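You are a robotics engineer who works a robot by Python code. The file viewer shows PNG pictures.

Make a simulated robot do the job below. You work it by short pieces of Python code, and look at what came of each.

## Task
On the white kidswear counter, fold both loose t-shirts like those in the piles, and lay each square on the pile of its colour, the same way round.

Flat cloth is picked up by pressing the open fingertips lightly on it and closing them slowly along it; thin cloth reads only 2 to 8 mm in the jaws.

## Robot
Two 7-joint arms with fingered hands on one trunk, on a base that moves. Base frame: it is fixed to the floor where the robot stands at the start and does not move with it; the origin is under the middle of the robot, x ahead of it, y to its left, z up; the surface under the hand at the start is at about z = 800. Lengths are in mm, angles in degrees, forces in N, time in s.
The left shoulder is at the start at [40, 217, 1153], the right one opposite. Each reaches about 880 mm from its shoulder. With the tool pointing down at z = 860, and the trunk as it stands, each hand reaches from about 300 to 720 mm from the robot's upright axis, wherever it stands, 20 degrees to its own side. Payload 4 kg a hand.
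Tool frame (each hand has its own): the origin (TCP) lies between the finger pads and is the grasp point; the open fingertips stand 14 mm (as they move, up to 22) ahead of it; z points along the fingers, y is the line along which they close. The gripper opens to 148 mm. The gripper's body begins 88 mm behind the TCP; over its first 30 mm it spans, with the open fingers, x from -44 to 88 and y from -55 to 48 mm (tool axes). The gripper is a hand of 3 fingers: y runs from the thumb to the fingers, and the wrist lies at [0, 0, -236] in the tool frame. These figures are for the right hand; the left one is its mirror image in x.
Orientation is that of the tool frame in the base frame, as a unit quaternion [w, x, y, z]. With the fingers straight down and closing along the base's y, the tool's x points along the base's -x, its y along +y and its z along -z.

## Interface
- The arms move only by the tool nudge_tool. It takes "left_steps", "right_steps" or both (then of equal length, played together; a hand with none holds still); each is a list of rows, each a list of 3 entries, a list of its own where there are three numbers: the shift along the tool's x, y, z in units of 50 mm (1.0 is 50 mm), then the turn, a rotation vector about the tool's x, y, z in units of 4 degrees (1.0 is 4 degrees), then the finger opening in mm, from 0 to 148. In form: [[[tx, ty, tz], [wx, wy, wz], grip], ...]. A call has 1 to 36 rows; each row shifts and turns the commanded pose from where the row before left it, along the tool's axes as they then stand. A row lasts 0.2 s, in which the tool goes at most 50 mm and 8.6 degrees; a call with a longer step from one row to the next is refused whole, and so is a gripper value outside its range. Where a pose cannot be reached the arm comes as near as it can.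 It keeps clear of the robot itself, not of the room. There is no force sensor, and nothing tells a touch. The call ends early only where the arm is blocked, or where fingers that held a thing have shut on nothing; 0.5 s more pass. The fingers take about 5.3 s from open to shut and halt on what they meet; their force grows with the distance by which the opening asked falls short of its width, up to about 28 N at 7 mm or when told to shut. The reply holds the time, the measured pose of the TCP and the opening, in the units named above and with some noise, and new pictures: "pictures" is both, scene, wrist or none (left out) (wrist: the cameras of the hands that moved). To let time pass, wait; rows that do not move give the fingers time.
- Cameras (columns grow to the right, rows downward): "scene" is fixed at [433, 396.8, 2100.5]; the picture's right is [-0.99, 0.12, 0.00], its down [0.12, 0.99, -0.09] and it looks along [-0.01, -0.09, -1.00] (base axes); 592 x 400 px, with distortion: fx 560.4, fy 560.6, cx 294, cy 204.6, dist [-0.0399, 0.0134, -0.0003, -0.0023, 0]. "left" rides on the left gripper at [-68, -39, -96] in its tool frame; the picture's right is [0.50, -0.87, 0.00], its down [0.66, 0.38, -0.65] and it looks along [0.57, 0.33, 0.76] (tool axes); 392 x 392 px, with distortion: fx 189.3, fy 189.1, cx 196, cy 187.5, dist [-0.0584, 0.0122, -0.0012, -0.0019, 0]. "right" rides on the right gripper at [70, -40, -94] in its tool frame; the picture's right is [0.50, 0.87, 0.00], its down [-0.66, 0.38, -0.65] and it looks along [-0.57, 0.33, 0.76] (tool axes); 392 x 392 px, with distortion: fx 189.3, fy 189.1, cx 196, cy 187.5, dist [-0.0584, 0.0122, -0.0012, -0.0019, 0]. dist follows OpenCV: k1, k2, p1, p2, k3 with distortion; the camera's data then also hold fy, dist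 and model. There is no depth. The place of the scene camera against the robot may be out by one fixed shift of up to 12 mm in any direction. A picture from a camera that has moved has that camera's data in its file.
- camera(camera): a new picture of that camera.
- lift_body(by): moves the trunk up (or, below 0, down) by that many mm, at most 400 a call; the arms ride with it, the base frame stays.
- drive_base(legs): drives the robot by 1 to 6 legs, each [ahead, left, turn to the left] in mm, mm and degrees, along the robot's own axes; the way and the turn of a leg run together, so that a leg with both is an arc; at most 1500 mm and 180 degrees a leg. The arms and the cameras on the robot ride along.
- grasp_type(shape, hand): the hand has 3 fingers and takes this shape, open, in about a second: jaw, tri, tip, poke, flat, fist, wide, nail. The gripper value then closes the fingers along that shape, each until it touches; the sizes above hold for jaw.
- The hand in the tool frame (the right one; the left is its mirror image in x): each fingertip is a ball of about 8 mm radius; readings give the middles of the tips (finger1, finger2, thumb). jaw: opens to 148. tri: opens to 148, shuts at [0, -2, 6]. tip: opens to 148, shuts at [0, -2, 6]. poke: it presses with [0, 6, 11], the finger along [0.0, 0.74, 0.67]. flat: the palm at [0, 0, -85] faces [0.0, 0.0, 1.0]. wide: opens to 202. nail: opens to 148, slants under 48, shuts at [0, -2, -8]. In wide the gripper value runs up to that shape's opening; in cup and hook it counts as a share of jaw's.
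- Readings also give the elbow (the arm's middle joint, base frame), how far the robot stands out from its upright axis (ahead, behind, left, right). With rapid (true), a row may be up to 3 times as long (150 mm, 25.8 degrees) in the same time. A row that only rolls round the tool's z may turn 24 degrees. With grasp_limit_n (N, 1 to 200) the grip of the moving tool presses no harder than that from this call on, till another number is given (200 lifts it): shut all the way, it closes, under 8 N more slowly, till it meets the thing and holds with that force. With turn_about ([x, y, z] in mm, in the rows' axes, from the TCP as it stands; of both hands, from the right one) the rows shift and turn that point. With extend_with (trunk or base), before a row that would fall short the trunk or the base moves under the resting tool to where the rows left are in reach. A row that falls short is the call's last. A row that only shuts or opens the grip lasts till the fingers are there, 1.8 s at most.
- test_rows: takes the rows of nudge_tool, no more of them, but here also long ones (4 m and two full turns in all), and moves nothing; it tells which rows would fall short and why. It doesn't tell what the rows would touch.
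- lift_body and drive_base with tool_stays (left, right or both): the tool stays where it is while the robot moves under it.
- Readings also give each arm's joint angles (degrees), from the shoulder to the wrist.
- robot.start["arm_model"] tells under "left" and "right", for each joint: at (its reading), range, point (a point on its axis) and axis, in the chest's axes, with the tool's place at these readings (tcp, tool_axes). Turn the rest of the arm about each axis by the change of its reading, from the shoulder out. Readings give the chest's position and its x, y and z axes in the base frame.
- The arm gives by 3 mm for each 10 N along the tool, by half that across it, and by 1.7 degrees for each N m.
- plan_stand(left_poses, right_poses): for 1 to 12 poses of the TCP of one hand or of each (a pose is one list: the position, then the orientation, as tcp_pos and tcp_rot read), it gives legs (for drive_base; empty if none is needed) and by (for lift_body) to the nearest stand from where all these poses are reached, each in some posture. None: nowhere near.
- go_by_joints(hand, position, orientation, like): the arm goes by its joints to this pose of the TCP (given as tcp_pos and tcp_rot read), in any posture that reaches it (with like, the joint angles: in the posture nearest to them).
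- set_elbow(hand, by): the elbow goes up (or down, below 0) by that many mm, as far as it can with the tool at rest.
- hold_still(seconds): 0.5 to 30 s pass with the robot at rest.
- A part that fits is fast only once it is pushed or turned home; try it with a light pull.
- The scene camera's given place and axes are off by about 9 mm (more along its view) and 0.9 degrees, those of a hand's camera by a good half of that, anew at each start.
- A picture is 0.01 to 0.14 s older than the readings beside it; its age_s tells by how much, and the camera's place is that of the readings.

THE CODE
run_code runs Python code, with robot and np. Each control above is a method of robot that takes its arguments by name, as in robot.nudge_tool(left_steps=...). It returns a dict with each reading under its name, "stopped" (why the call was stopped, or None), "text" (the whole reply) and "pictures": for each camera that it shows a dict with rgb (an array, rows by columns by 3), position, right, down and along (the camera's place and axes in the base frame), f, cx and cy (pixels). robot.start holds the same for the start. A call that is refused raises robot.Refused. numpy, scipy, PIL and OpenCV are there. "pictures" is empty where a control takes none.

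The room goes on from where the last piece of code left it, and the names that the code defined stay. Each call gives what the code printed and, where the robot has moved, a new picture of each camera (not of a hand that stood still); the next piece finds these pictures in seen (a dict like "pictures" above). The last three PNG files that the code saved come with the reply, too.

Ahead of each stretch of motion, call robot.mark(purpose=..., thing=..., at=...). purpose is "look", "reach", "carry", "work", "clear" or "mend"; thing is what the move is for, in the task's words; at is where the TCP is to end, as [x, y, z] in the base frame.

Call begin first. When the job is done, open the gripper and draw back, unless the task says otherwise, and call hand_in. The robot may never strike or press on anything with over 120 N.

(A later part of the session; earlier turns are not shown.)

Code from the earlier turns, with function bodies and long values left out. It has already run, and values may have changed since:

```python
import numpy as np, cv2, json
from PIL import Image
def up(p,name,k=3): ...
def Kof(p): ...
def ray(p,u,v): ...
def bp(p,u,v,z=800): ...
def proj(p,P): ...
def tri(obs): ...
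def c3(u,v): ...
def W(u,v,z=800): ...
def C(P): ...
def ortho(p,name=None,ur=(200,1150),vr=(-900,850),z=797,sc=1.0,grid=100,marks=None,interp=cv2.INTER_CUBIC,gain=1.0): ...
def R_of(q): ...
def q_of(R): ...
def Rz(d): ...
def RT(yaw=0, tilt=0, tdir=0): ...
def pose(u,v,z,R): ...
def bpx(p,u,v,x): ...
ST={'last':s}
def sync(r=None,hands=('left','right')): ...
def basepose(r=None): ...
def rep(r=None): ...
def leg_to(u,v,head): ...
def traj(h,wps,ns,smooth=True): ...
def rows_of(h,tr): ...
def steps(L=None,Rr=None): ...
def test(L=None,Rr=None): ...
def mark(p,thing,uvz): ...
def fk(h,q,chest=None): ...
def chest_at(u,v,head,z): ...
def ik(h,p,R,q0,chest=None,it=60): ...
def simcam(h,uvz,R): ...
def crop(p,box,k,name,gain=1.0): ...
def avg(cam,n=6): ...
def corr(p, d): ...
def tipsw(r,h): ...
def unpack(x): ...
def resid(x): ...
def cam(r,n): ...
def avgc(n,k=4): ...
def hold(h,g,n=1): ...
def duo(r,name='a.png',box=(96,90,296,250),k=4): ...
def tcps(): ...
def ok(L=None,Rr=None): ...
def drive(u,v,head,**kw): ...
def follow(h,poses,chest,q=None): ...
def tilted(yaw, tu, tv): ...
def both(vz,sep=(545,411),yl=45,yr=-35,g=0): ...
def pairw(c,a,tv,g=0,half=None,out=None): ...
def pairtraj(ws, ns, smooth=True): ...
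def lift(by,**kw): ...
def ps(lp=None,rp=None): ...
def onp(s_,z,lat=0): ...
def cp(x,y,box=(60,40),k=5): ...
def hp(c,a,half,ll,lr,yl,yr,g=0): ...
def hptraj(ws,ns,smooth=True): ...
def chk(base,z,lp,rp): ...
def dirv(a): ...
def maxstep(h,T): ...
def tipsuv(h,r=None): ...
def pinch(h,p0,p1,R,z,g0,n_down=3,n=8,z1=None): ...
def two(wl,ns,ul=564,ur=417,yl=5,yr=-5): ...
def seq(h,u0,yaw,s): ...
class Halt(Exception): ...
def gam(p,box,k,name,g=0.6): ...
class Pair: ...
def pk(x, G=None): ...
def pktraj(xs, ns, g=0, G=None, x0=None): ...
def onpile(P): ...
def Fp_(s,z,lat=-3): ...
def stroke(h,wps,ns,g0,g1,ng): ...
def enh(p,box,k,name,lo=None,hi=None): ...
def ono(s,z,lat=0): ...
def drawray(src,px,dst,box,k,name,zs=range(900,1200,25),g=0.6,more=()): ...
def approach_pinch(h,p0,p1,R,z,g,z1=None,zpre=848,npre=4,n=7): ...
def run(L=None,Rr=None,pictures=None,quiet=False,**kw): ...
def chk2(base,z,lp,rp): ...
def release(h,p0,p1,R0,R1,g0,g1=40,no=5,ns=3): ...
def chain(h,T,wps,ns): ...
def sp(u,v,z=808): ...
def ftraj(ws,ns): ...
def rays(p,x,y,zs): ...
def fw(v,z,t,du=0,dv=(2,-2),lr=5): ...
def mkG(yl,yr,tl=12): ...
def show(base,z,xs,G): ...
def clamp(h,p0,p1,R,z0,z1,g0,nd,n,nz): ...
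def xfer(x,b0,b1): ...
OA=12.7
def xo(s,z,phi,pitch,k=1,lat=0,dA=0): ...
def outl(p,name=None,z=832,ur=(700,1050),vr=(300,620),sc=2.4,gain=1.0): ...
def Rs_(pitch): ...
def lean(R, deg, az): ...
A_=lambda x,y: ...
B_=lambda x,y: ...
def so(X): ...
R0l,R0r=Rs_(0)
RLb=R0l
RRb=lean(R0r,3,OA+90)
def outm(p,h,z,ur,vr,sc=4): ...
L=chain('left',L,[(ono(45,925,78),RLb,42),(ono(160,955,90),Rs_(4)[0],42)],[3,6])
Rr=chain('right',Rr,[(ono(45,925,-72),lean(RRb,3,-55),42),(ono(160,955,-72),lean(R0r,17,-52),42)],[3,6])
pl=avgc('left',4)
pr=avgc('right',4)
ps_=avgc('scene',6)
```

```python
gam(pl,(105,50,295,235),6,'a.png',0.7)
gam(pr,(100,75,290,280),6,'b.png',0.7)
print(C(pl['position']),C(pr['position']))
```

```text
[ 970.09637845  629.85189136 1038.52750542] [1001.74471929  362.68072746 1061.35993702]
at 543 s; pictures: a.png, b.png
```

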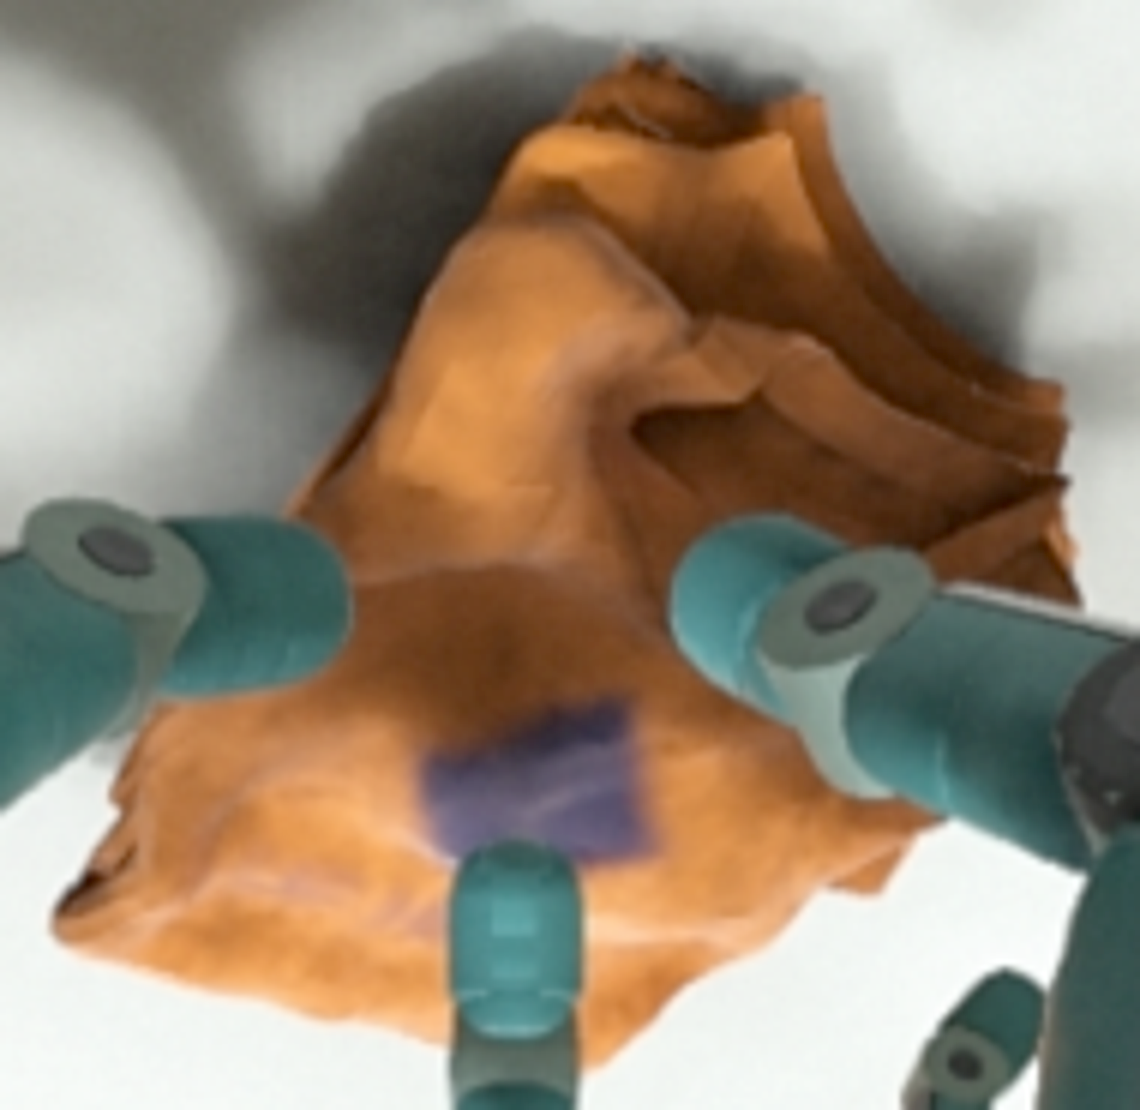

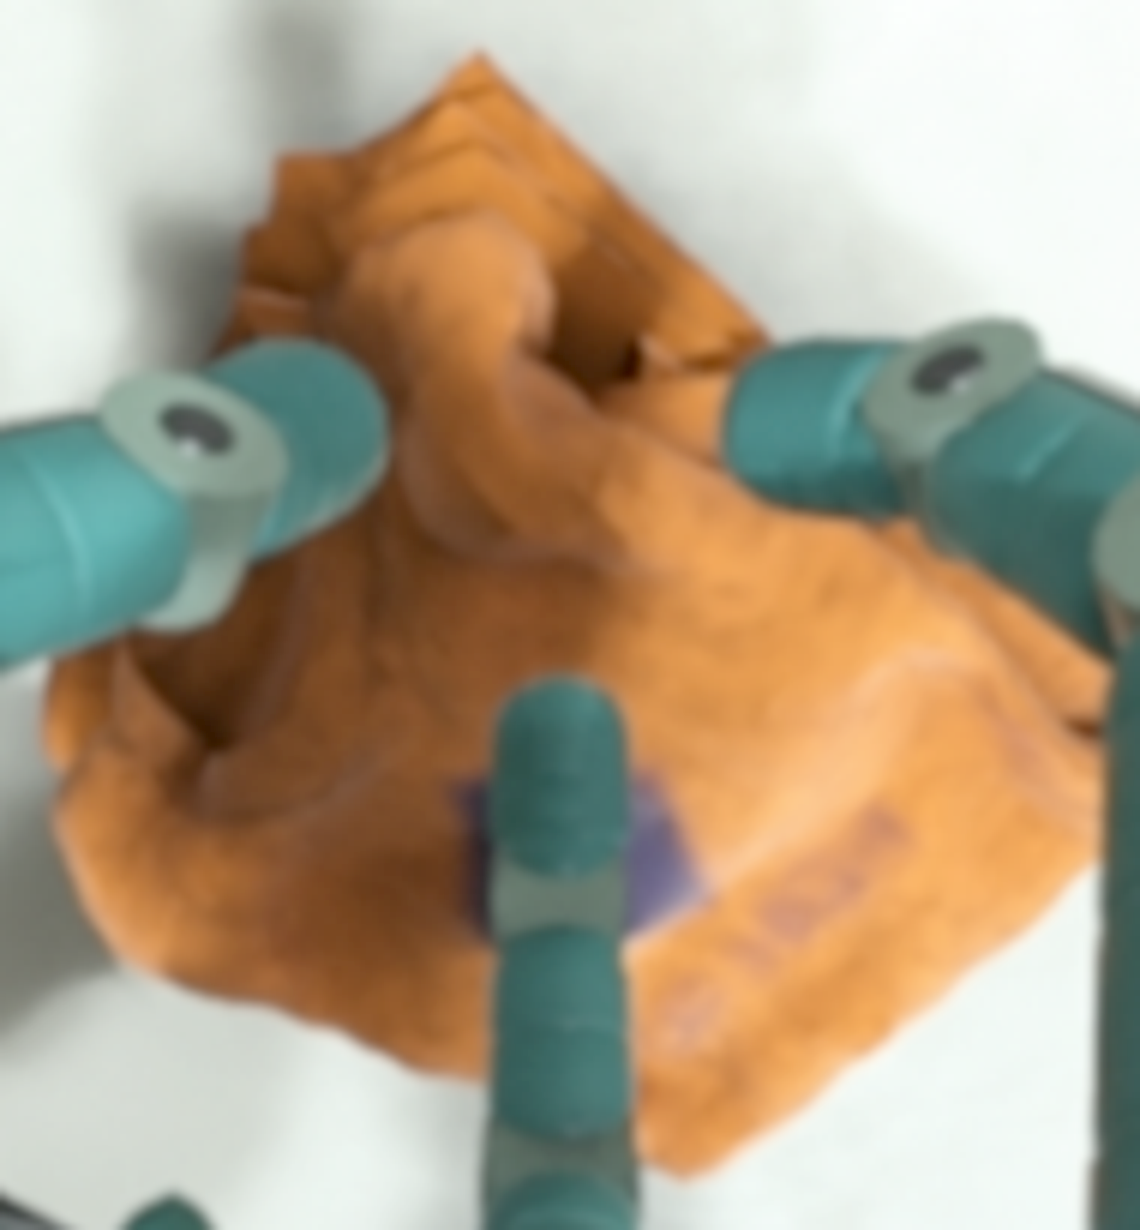

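```python
A_=lambda x,y:(pl,105+x/6,50+y/6); B_=lambda x,y:(pr,100+x/6,75+y/6)
for nm,a,b in [('collar R',A_(1068,482),B_(240,295)),('collar L',A_(815,345),B_(120,648)),('neck L',A_(635,428),B_(215,742)),('diamond top',A_(628,700),B_(460,788)),('diamond right',A_(655,852),B_(655,778)),('fold L',A_(58,925),B_(685,1178)),('pile collar R top',A_(1065,425),B_(250,232)),('pile collar R low',A_(1060,385),B_(280,158)),('tab',A_(880,890),B_(890,525))]:
    X,res=tri([a,b]); print(nm,np.round(C(X)),so(X),np.round(res,1))
print('L hump silhouette in R',[so(bp(pr,100+x/6,75+y/6,z)).tolist() for x,y in [(60,820),(110,945),(260,1005)] for z in (865,875,885)])
print('L edge in L',[so(bp(pl,105+x/6,50+y/6,z)).tolist() for x,y in [(560,215),(450,260),(390,390)] for z in (860,875)])
print('R hump in R',[so(bp(pr,100+x/6,75+y/6,z)).tolist() for x,y in [(480,215),(550,290),(460,370),(500,500)] for z in (865,880)])
print('R sil in L',[so(bp(pl,105+x/6,50+y/6,z)).tolist() for x,y in [(945,822),(770,940),(680,990),(595,1065)] for z in (865,875,885)])
print('scene corner',so(bp(ps_,165+480/8,345+118/8,858)),'tab',so(bp(ps_,165+115/8,345+370/8,865)),'pile corner earlier',so(bp(ps_,221.2,361.3,825)))
```

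```text
collar R [1000.  434.  846.] [209. -45. 846.] [1. 1.]
collar L [970. 505. 853.] [196.  31. 853.] [1.2 1.2]
neck L [938. 512. 848.] [166.  45. 848.] [1. 1.]
diamond top [901. 470. 864.] [121.  12. 864.] [0.2 0.2]
diamond right [881. 434. 873.] [ 93. -19. 873.] [0.7 0.7]
fold L [762. 515. 865.] [ -6.  86. 865.] [0.8 0.8]
pile collar R top [1008.  430.  827.] [216. -51. 827.] [0.6 0.6]
pile collar R low [1014.  421.  804.] [220. -61. 804.] [0.5 0.5]
tab [905. 367. 874.] [102. -90. 874.] [6.1 6.1]
L hump silhouette in R [[186.0, 70.0, 865.0], [187.0, 60.0, 875.0], [187.0, 51.0, 885.0], [162.0, 97.0, 865.0], [163.0, 86.0, 875.0], [165.0, 76.0, 885.0], [124.0, 94.0, 865.0], [127.0, 84.0, 875.0], [131.0, 73.0, 885.0]]
L edge in L [[189.0, 85.0, 860.0], [192.0, 91.0, 875.0], [174.0, 95.0, 860.0], [178.0, 100.0, 875.0], [151.0, 91.0, 860.0], [157.0, 97.0, 875.0]]
R hump in R [[184.0, -86.0, 865.0], [185.0, -88.0, 880.0], [168.0, -83.0, 865.0], [170.0, -86.0, 880.0], [172.0, -63.0, 865.0], [174.0, -67.0, 880.0], [153.0, -47.0, 865.0], [156.0, -53.0, 880.0]]
R sil in L [[132.0, -91.0, 865.0], [137.0, -77.0, 875.0], [142.0, -63.0, 885.0], [72.0, -86.0, 865.0], [81.0, -73.0, 875.0], [89.0, -59.0, 885.0], [41.0, -80.0, 865.0], [51.0, -66.0, 875.0], [62.0, -53.0, 885.0], [-4.0, -84.0, 865.0], [9.0, -71.0, 875.0], [22.0, -57.0, 885.0]]
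scene corner [-15. -92. 858.] tab [ 101. -107.  865.] pile corner earlier [  1. -94. 825.]
at 543 s; pictures: none, as the robot has not moved
```

```python
RLp=lean(R0l,6,OA+90); RRp=lean(R0r,15,-55)
mark('work','orange t-shirt: pat the shoulders flat',ono(166,861,76))
L=traj('left',[(ono(154,900,75),RLp,16),(ono(156,863,74),RLp,16),(ono(165,861,76),RLp,16),(ono(167,880,77),RLp,16),(ono(130,935,80),RLp,16)],[5,4,3,2,5])
Rr=traj('right',[(ono(154,905,-58),RRp,16),(ono(156,864,-58),RRp,16),(ono(165,862,-62),RRp,16),(ono(167,881,-63),RRp,16),(ono(130,935,-64),RRp,16)],[5,4,3,2,5])
print(ok(L,Rr))
r=run(L,Rr,pictures='both')
pl=avgc('left',4); pr=avgc('right',4); ps_=avgc('scene',6)
Image.fromarray(np.hstack([cv2.resize(x['rgb'].astype(np.uint8),None,fx=2,fy=2,interpolation=cv2.INTER_CUBIC) for x in (pl,pr)])).save('a.png')
gam(ps_,(165,345,275,400),8,'o.png',0.8)
Image.fromarray(np.hstack([outl(pl,z=860),outl(pr,z=860)])).save('b.png')
```

```text
OK
t 547.0 stopped None base [ 748.1 1047.5  -59.1] chest z 1106.0
  left uvz [895.5 538.5 934.6] err [ 0.3 -0.2 -0.4] ang 0.1 open 16.6 tipz [919.4 922.  920.1] q [108, -5, -106, 73, -94, 85, 99] elb [1074.  795. 1210.]
  right uvz [925.7 398.6 935.5] err [-1.2  0.5  0.5] ang 0.4 open 16.6 tipz [923.3 918.5 922.3] q [106, 23, -111, 66, -102, 91, -67] elb [ 654.  554. 1195.]
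at 547 s; pictures: scene, right, left, a.png, o.png, b.png
```

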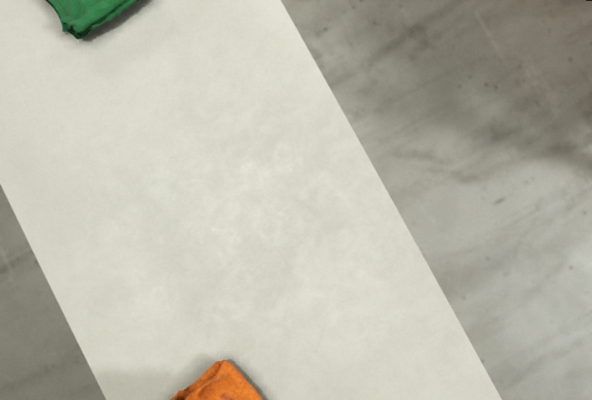

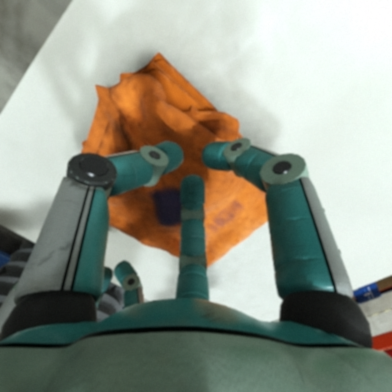

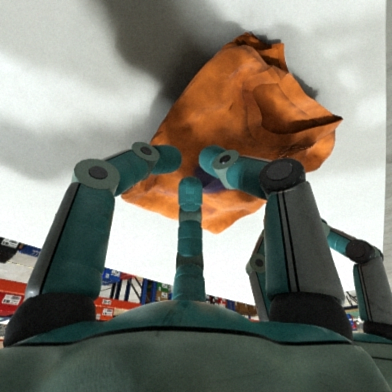

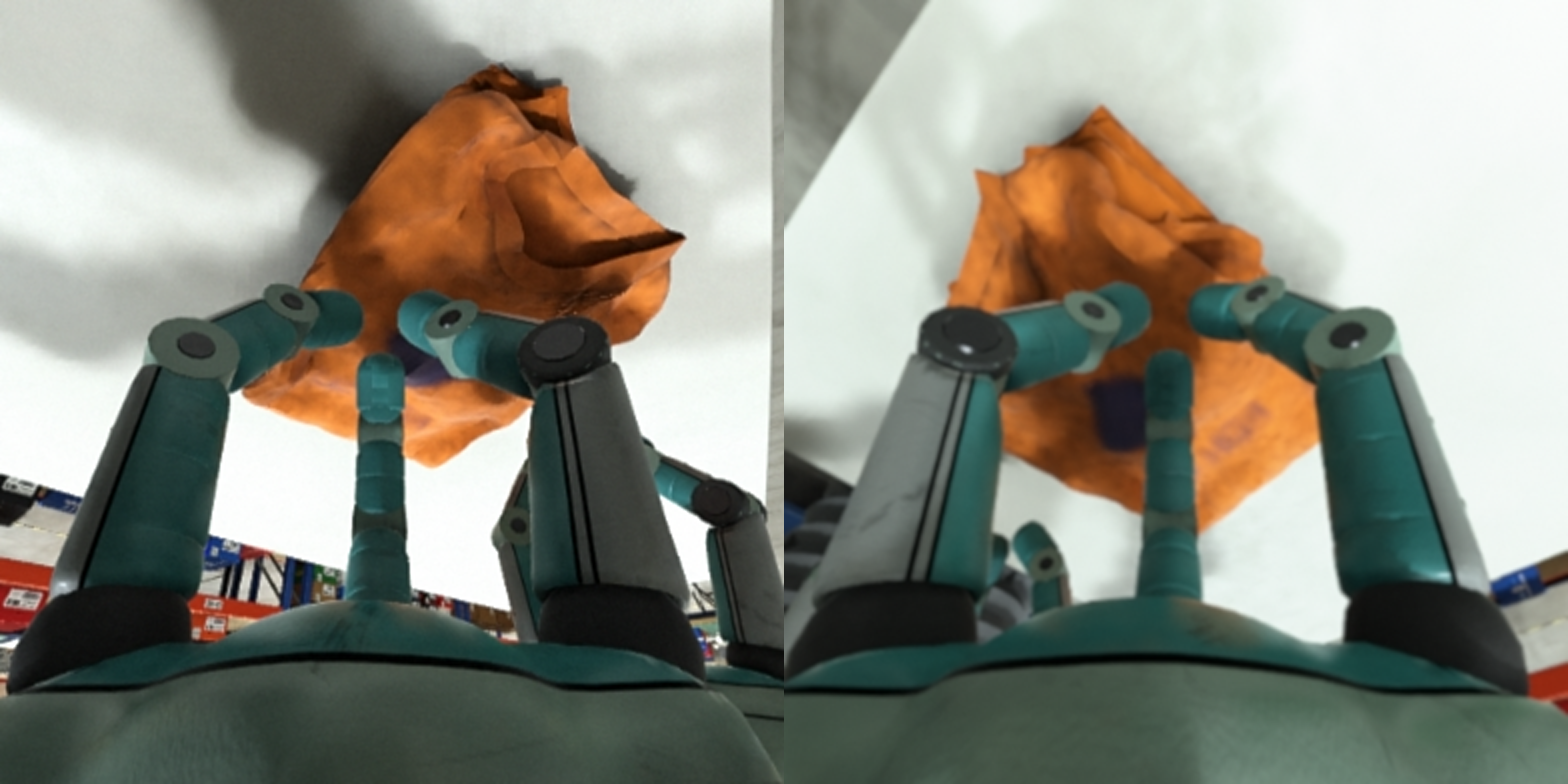

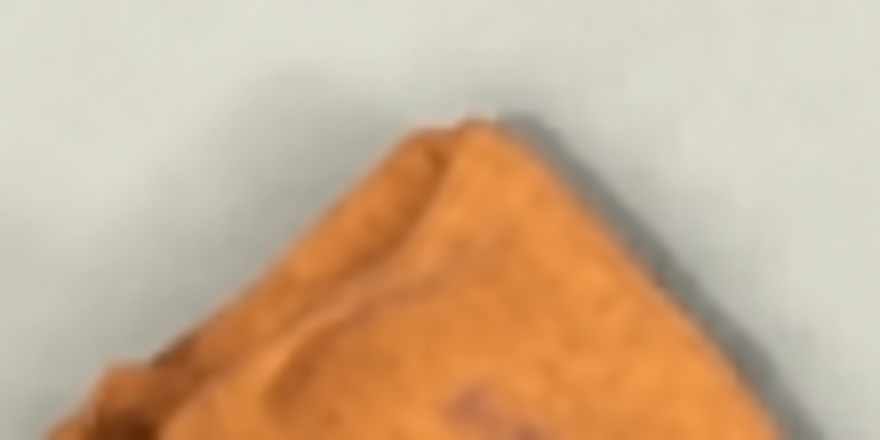

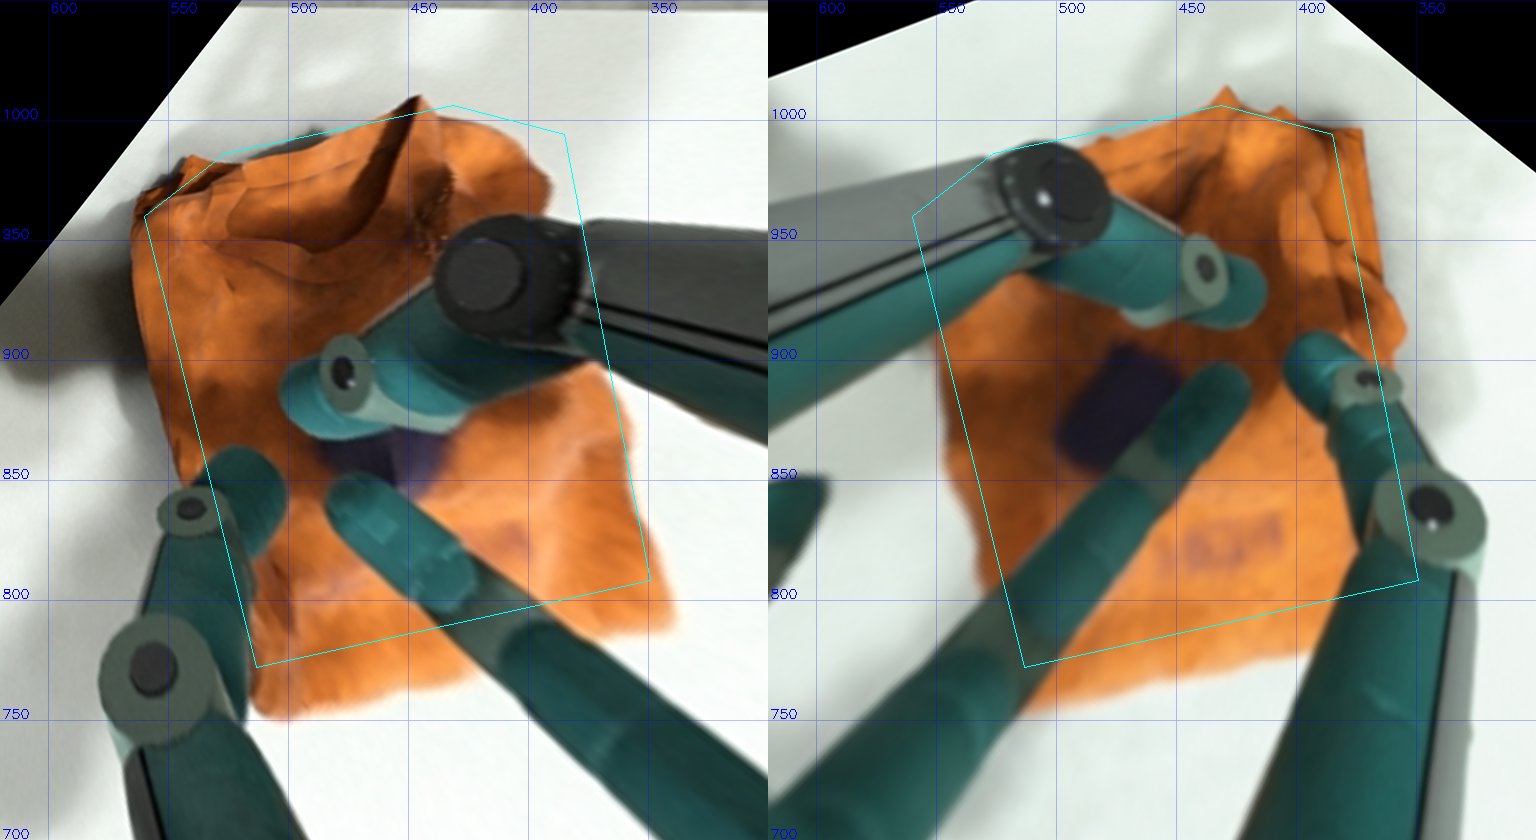

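```python
RLq=RT(80.7,9,222); RRq=RT(110.7,4,-55)
mark('work','orange t-shirt: pat the fold flat',ono(52,865,54))
L=traj('left',[(ono(60,908,56),RLq,46),(ono(52,867,54),RLq,46),(ono(52,867,54),RLq,46),(ono(56,905,57),RLq,46),(ono(75,990,85),RT(80,12,230),60)],[6,4,2,3,5])
Rr=traj('right',[(ono(60,908,-54),RRq,46),(ono(52,865,-52),RRq,46),(ono(52,865,-52),RRq,46),(ono(56,905,-54),RRq,46),(ono(70,990,-60),RT(110,8,-55),60)],[6,4,2,3,5])
print(ok(L,Rr))
r=run(L,Rr,pictures='both')
pl=avgc('left',4); pr=avgc('right',4); ps_=avgc('scene',6)
Image.fromarray(np.hstack([cv2.resize(x['rgb'].astype(np.uint8),None,fx=2,fy=2,interpolation=cv2.INTER_CUBIC) for x in (pl,pr)])).save('a.png')
gam(ps_,(165,345,275,400),8,'o.png',0.8)
Image.fromarray(np.hstack([outl(pl,z=858),outl(pr,z=858)])).save('b.png')
```

```text
OK
t 551.5 stopped None base [ 748.2 1047.4  -59.1] chest z 1106.0
  left uvz [840.4 530.8 989.6] err [-0.  -0.6 -0.4] ang 0.2 open 60.3 tipz [971.9 983.6 971.1] q [112, -10, -101, 68, -91, 87, 99] elb [1045.  794. 1233.]
  right uvz [866.1 388.7 990.7] err [-1.3 -0.2  0.7] ang 0.3 open 59.1 tipz [980.7 971.9 978.6] q [113, 30, -112, 70, -101, 97, -72] elb [ 600.  556. 1228.]
at 552 s; pictures: scene, right, left, a.png, o.png, b.png
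```

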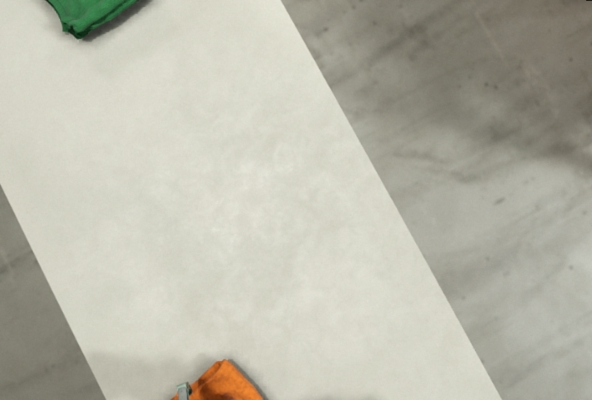

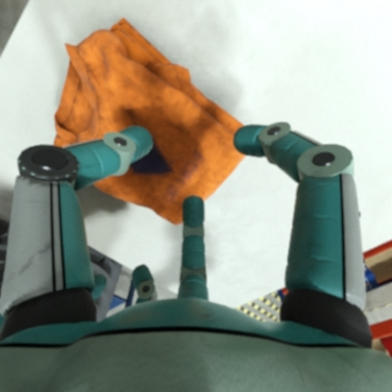

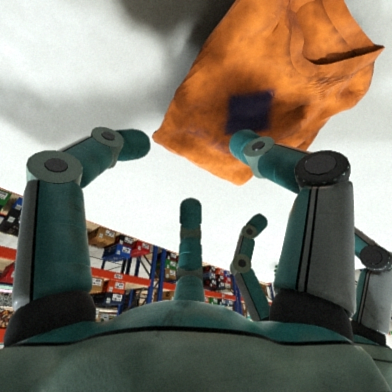

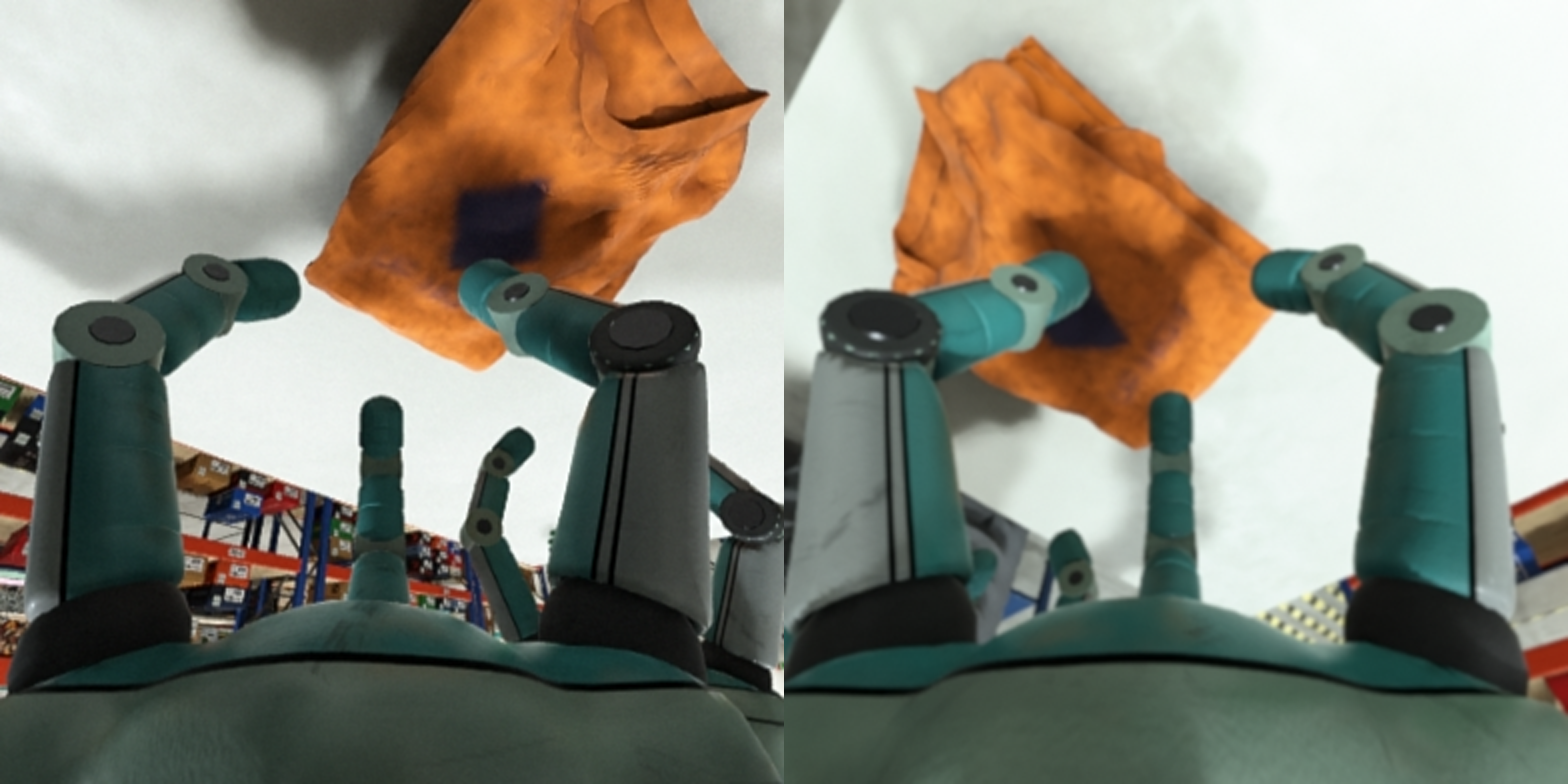

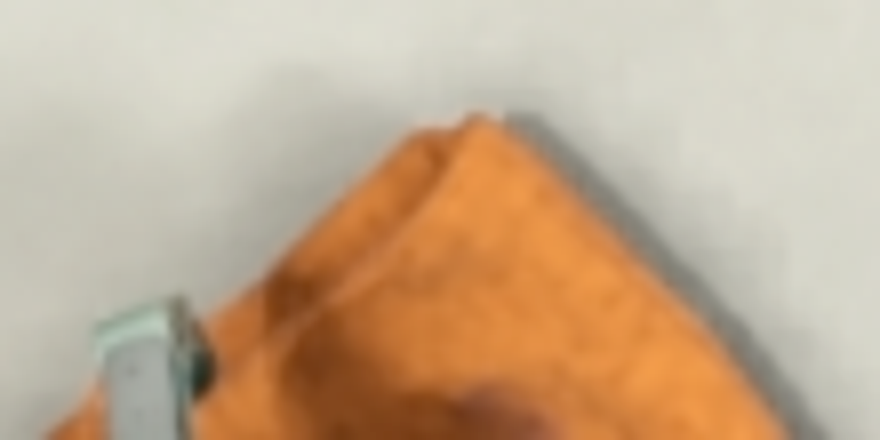

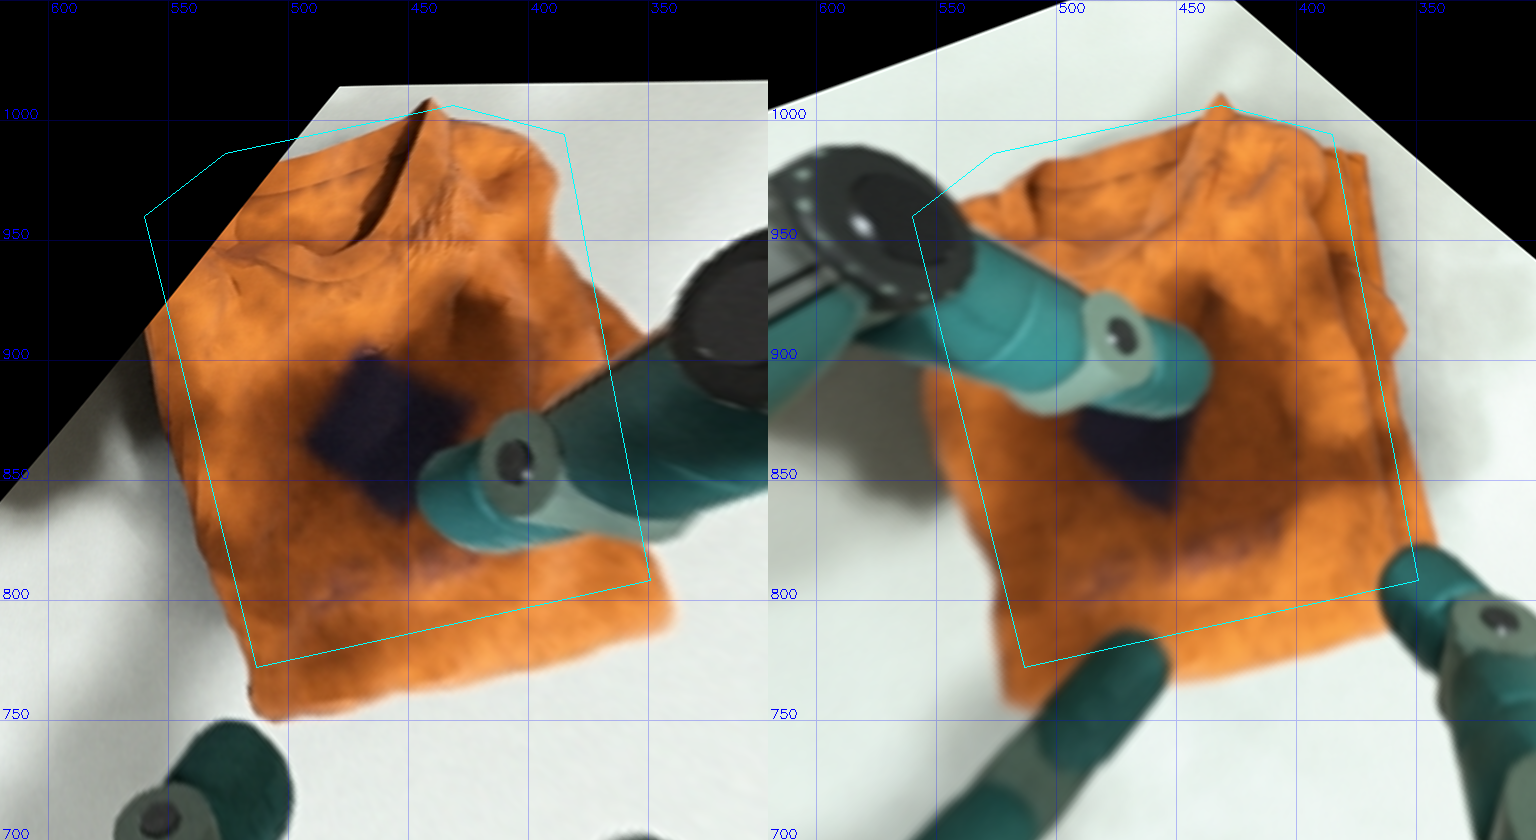

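```python
mark('clear','hands away from the piles',(990,740,1060))
L=stroke('left',[((900,620,1040),RT(60,8,230),0),((990,740,1060),RT(25,5,230),0)],[5,7],60,120,11)
Rr=stroke('right',[((810,470,1040),RT(85,6,-55),0),((725,610,1060),RT(45,4,-55),0)],[5,7],60,120,11)
print(ok(L,Rr),maxstep('left',L),maxstep('right',Rr))
r=run(L,Rr,pictures='both')
pl=avgc('left',3); pr=avgc('right',3); ps_=avgc('scene',6)
Image.fromarray(np.hstack([cv2.resize(x['rgb'].astype(np.uint8),None,fx=2,fy=2,interpolation=cv2.INTER_CUBIC) for x in (pl,pr)])).save('a.png')
s0=robot.start['pictures']['scene']['rgb'].astype(np.uint8); s1=ps_['rgb'].astype(np.uint8)
z=lambda im,b:cv2.resize(im[b[1]:b[3],b[0]:b[2]],None,fx=5,fy=5,interpolation=cv2.INTER_CUBIC)
Image.fromarray(np.vstack([np.hstack([z(s0,(35,0,165,55)),z(s1,(35,0,165,55))]),np.hstack([z(s0,(155,345,285,400)),z(s1,(155,345,285,400))])])).save('o.png')
```

```text
OK (np.float64(24.9), np.float64(5.0)) (np.float64(25.2), np.float64(5.7))
t 554.6 stopped None base [ 748.2 1047.4  -59.1] chest z 1106.0
  left uvz [ 990.6  740.  1058.2] err [ 0.6 -0.  -1.8] ang 0.1 open 116.5 tipz [1038.6 1047.9 1046.5] q [126, 26, -98, 113, -88, 96, 48] elb [1207.  950. 1302.]
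  right uvz [ 723.7  609.7 1060. ] err [-1.3 -0.3  0. ] ang 0.3 open 119.7 tipz [1044.5 1042.8 1051. ] q [131, 54, -101, 125, -99, 114, 19] elb [ 437.  600. 1259.]
at 555 s; pictures: scene, right, left, a.png, o.png
```

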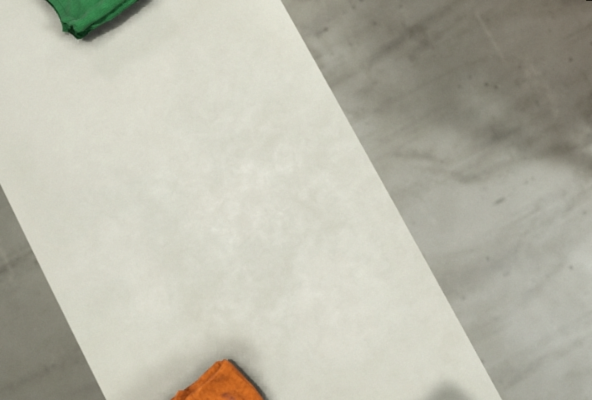

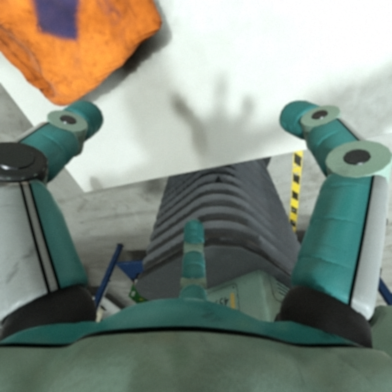

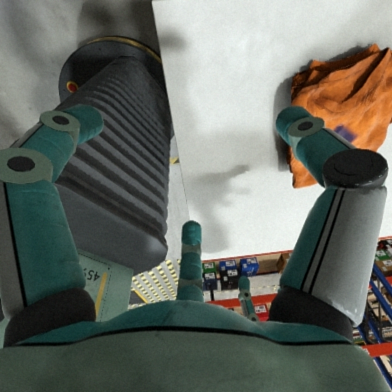

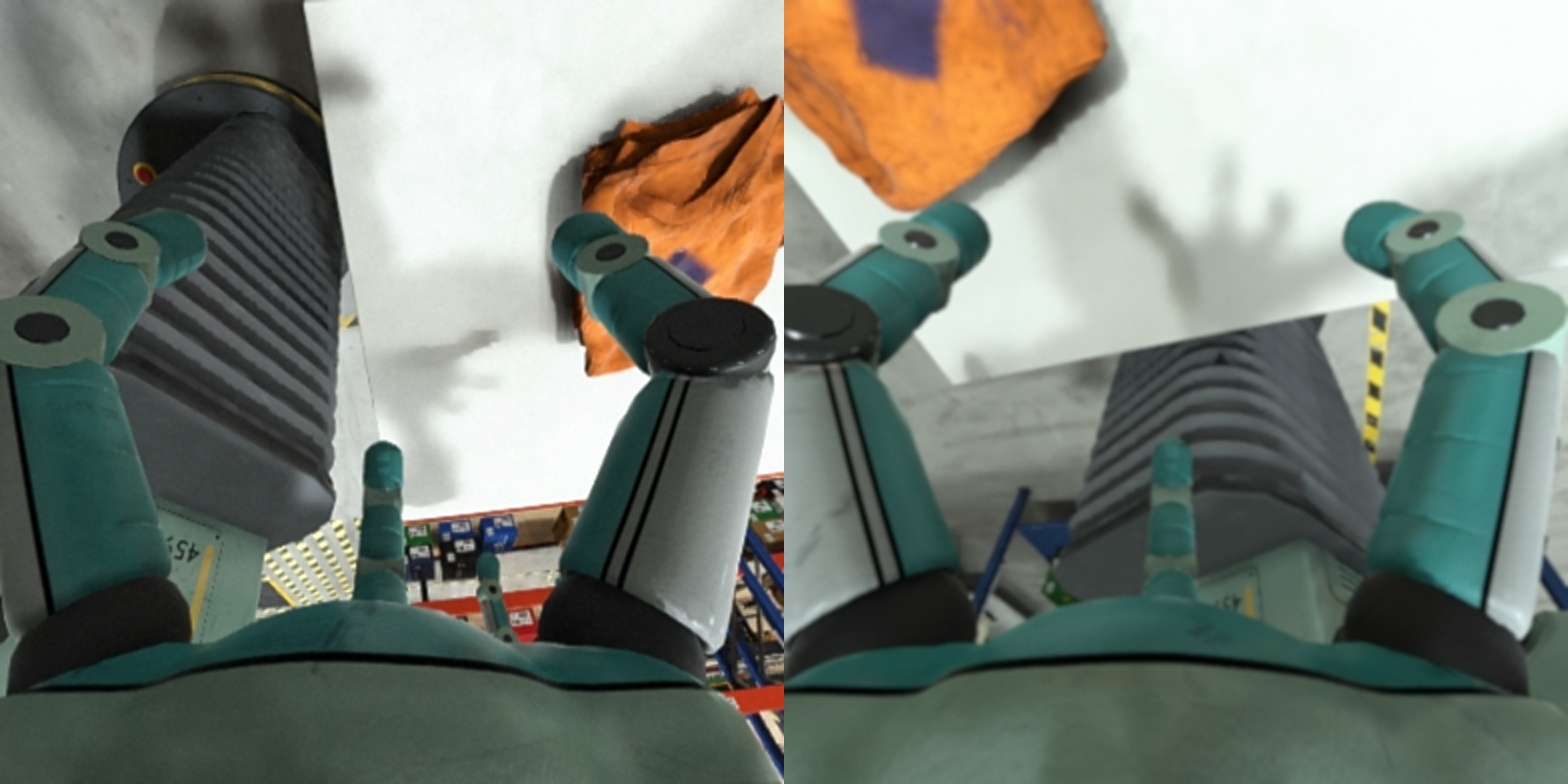

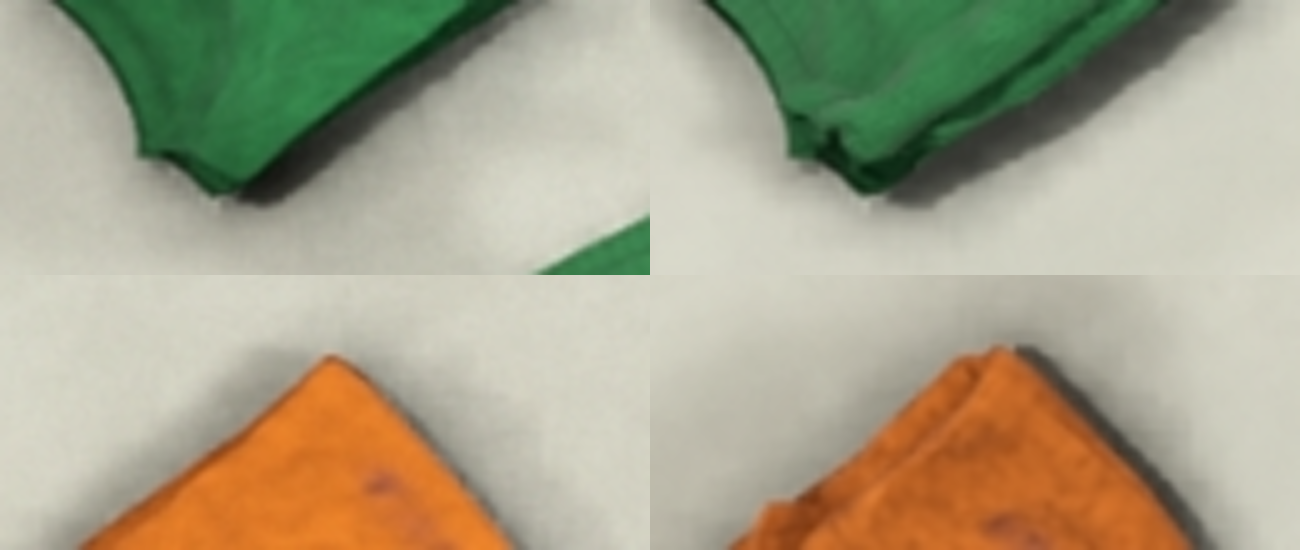

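Request:
hand_in()

```text
Handed in.
```

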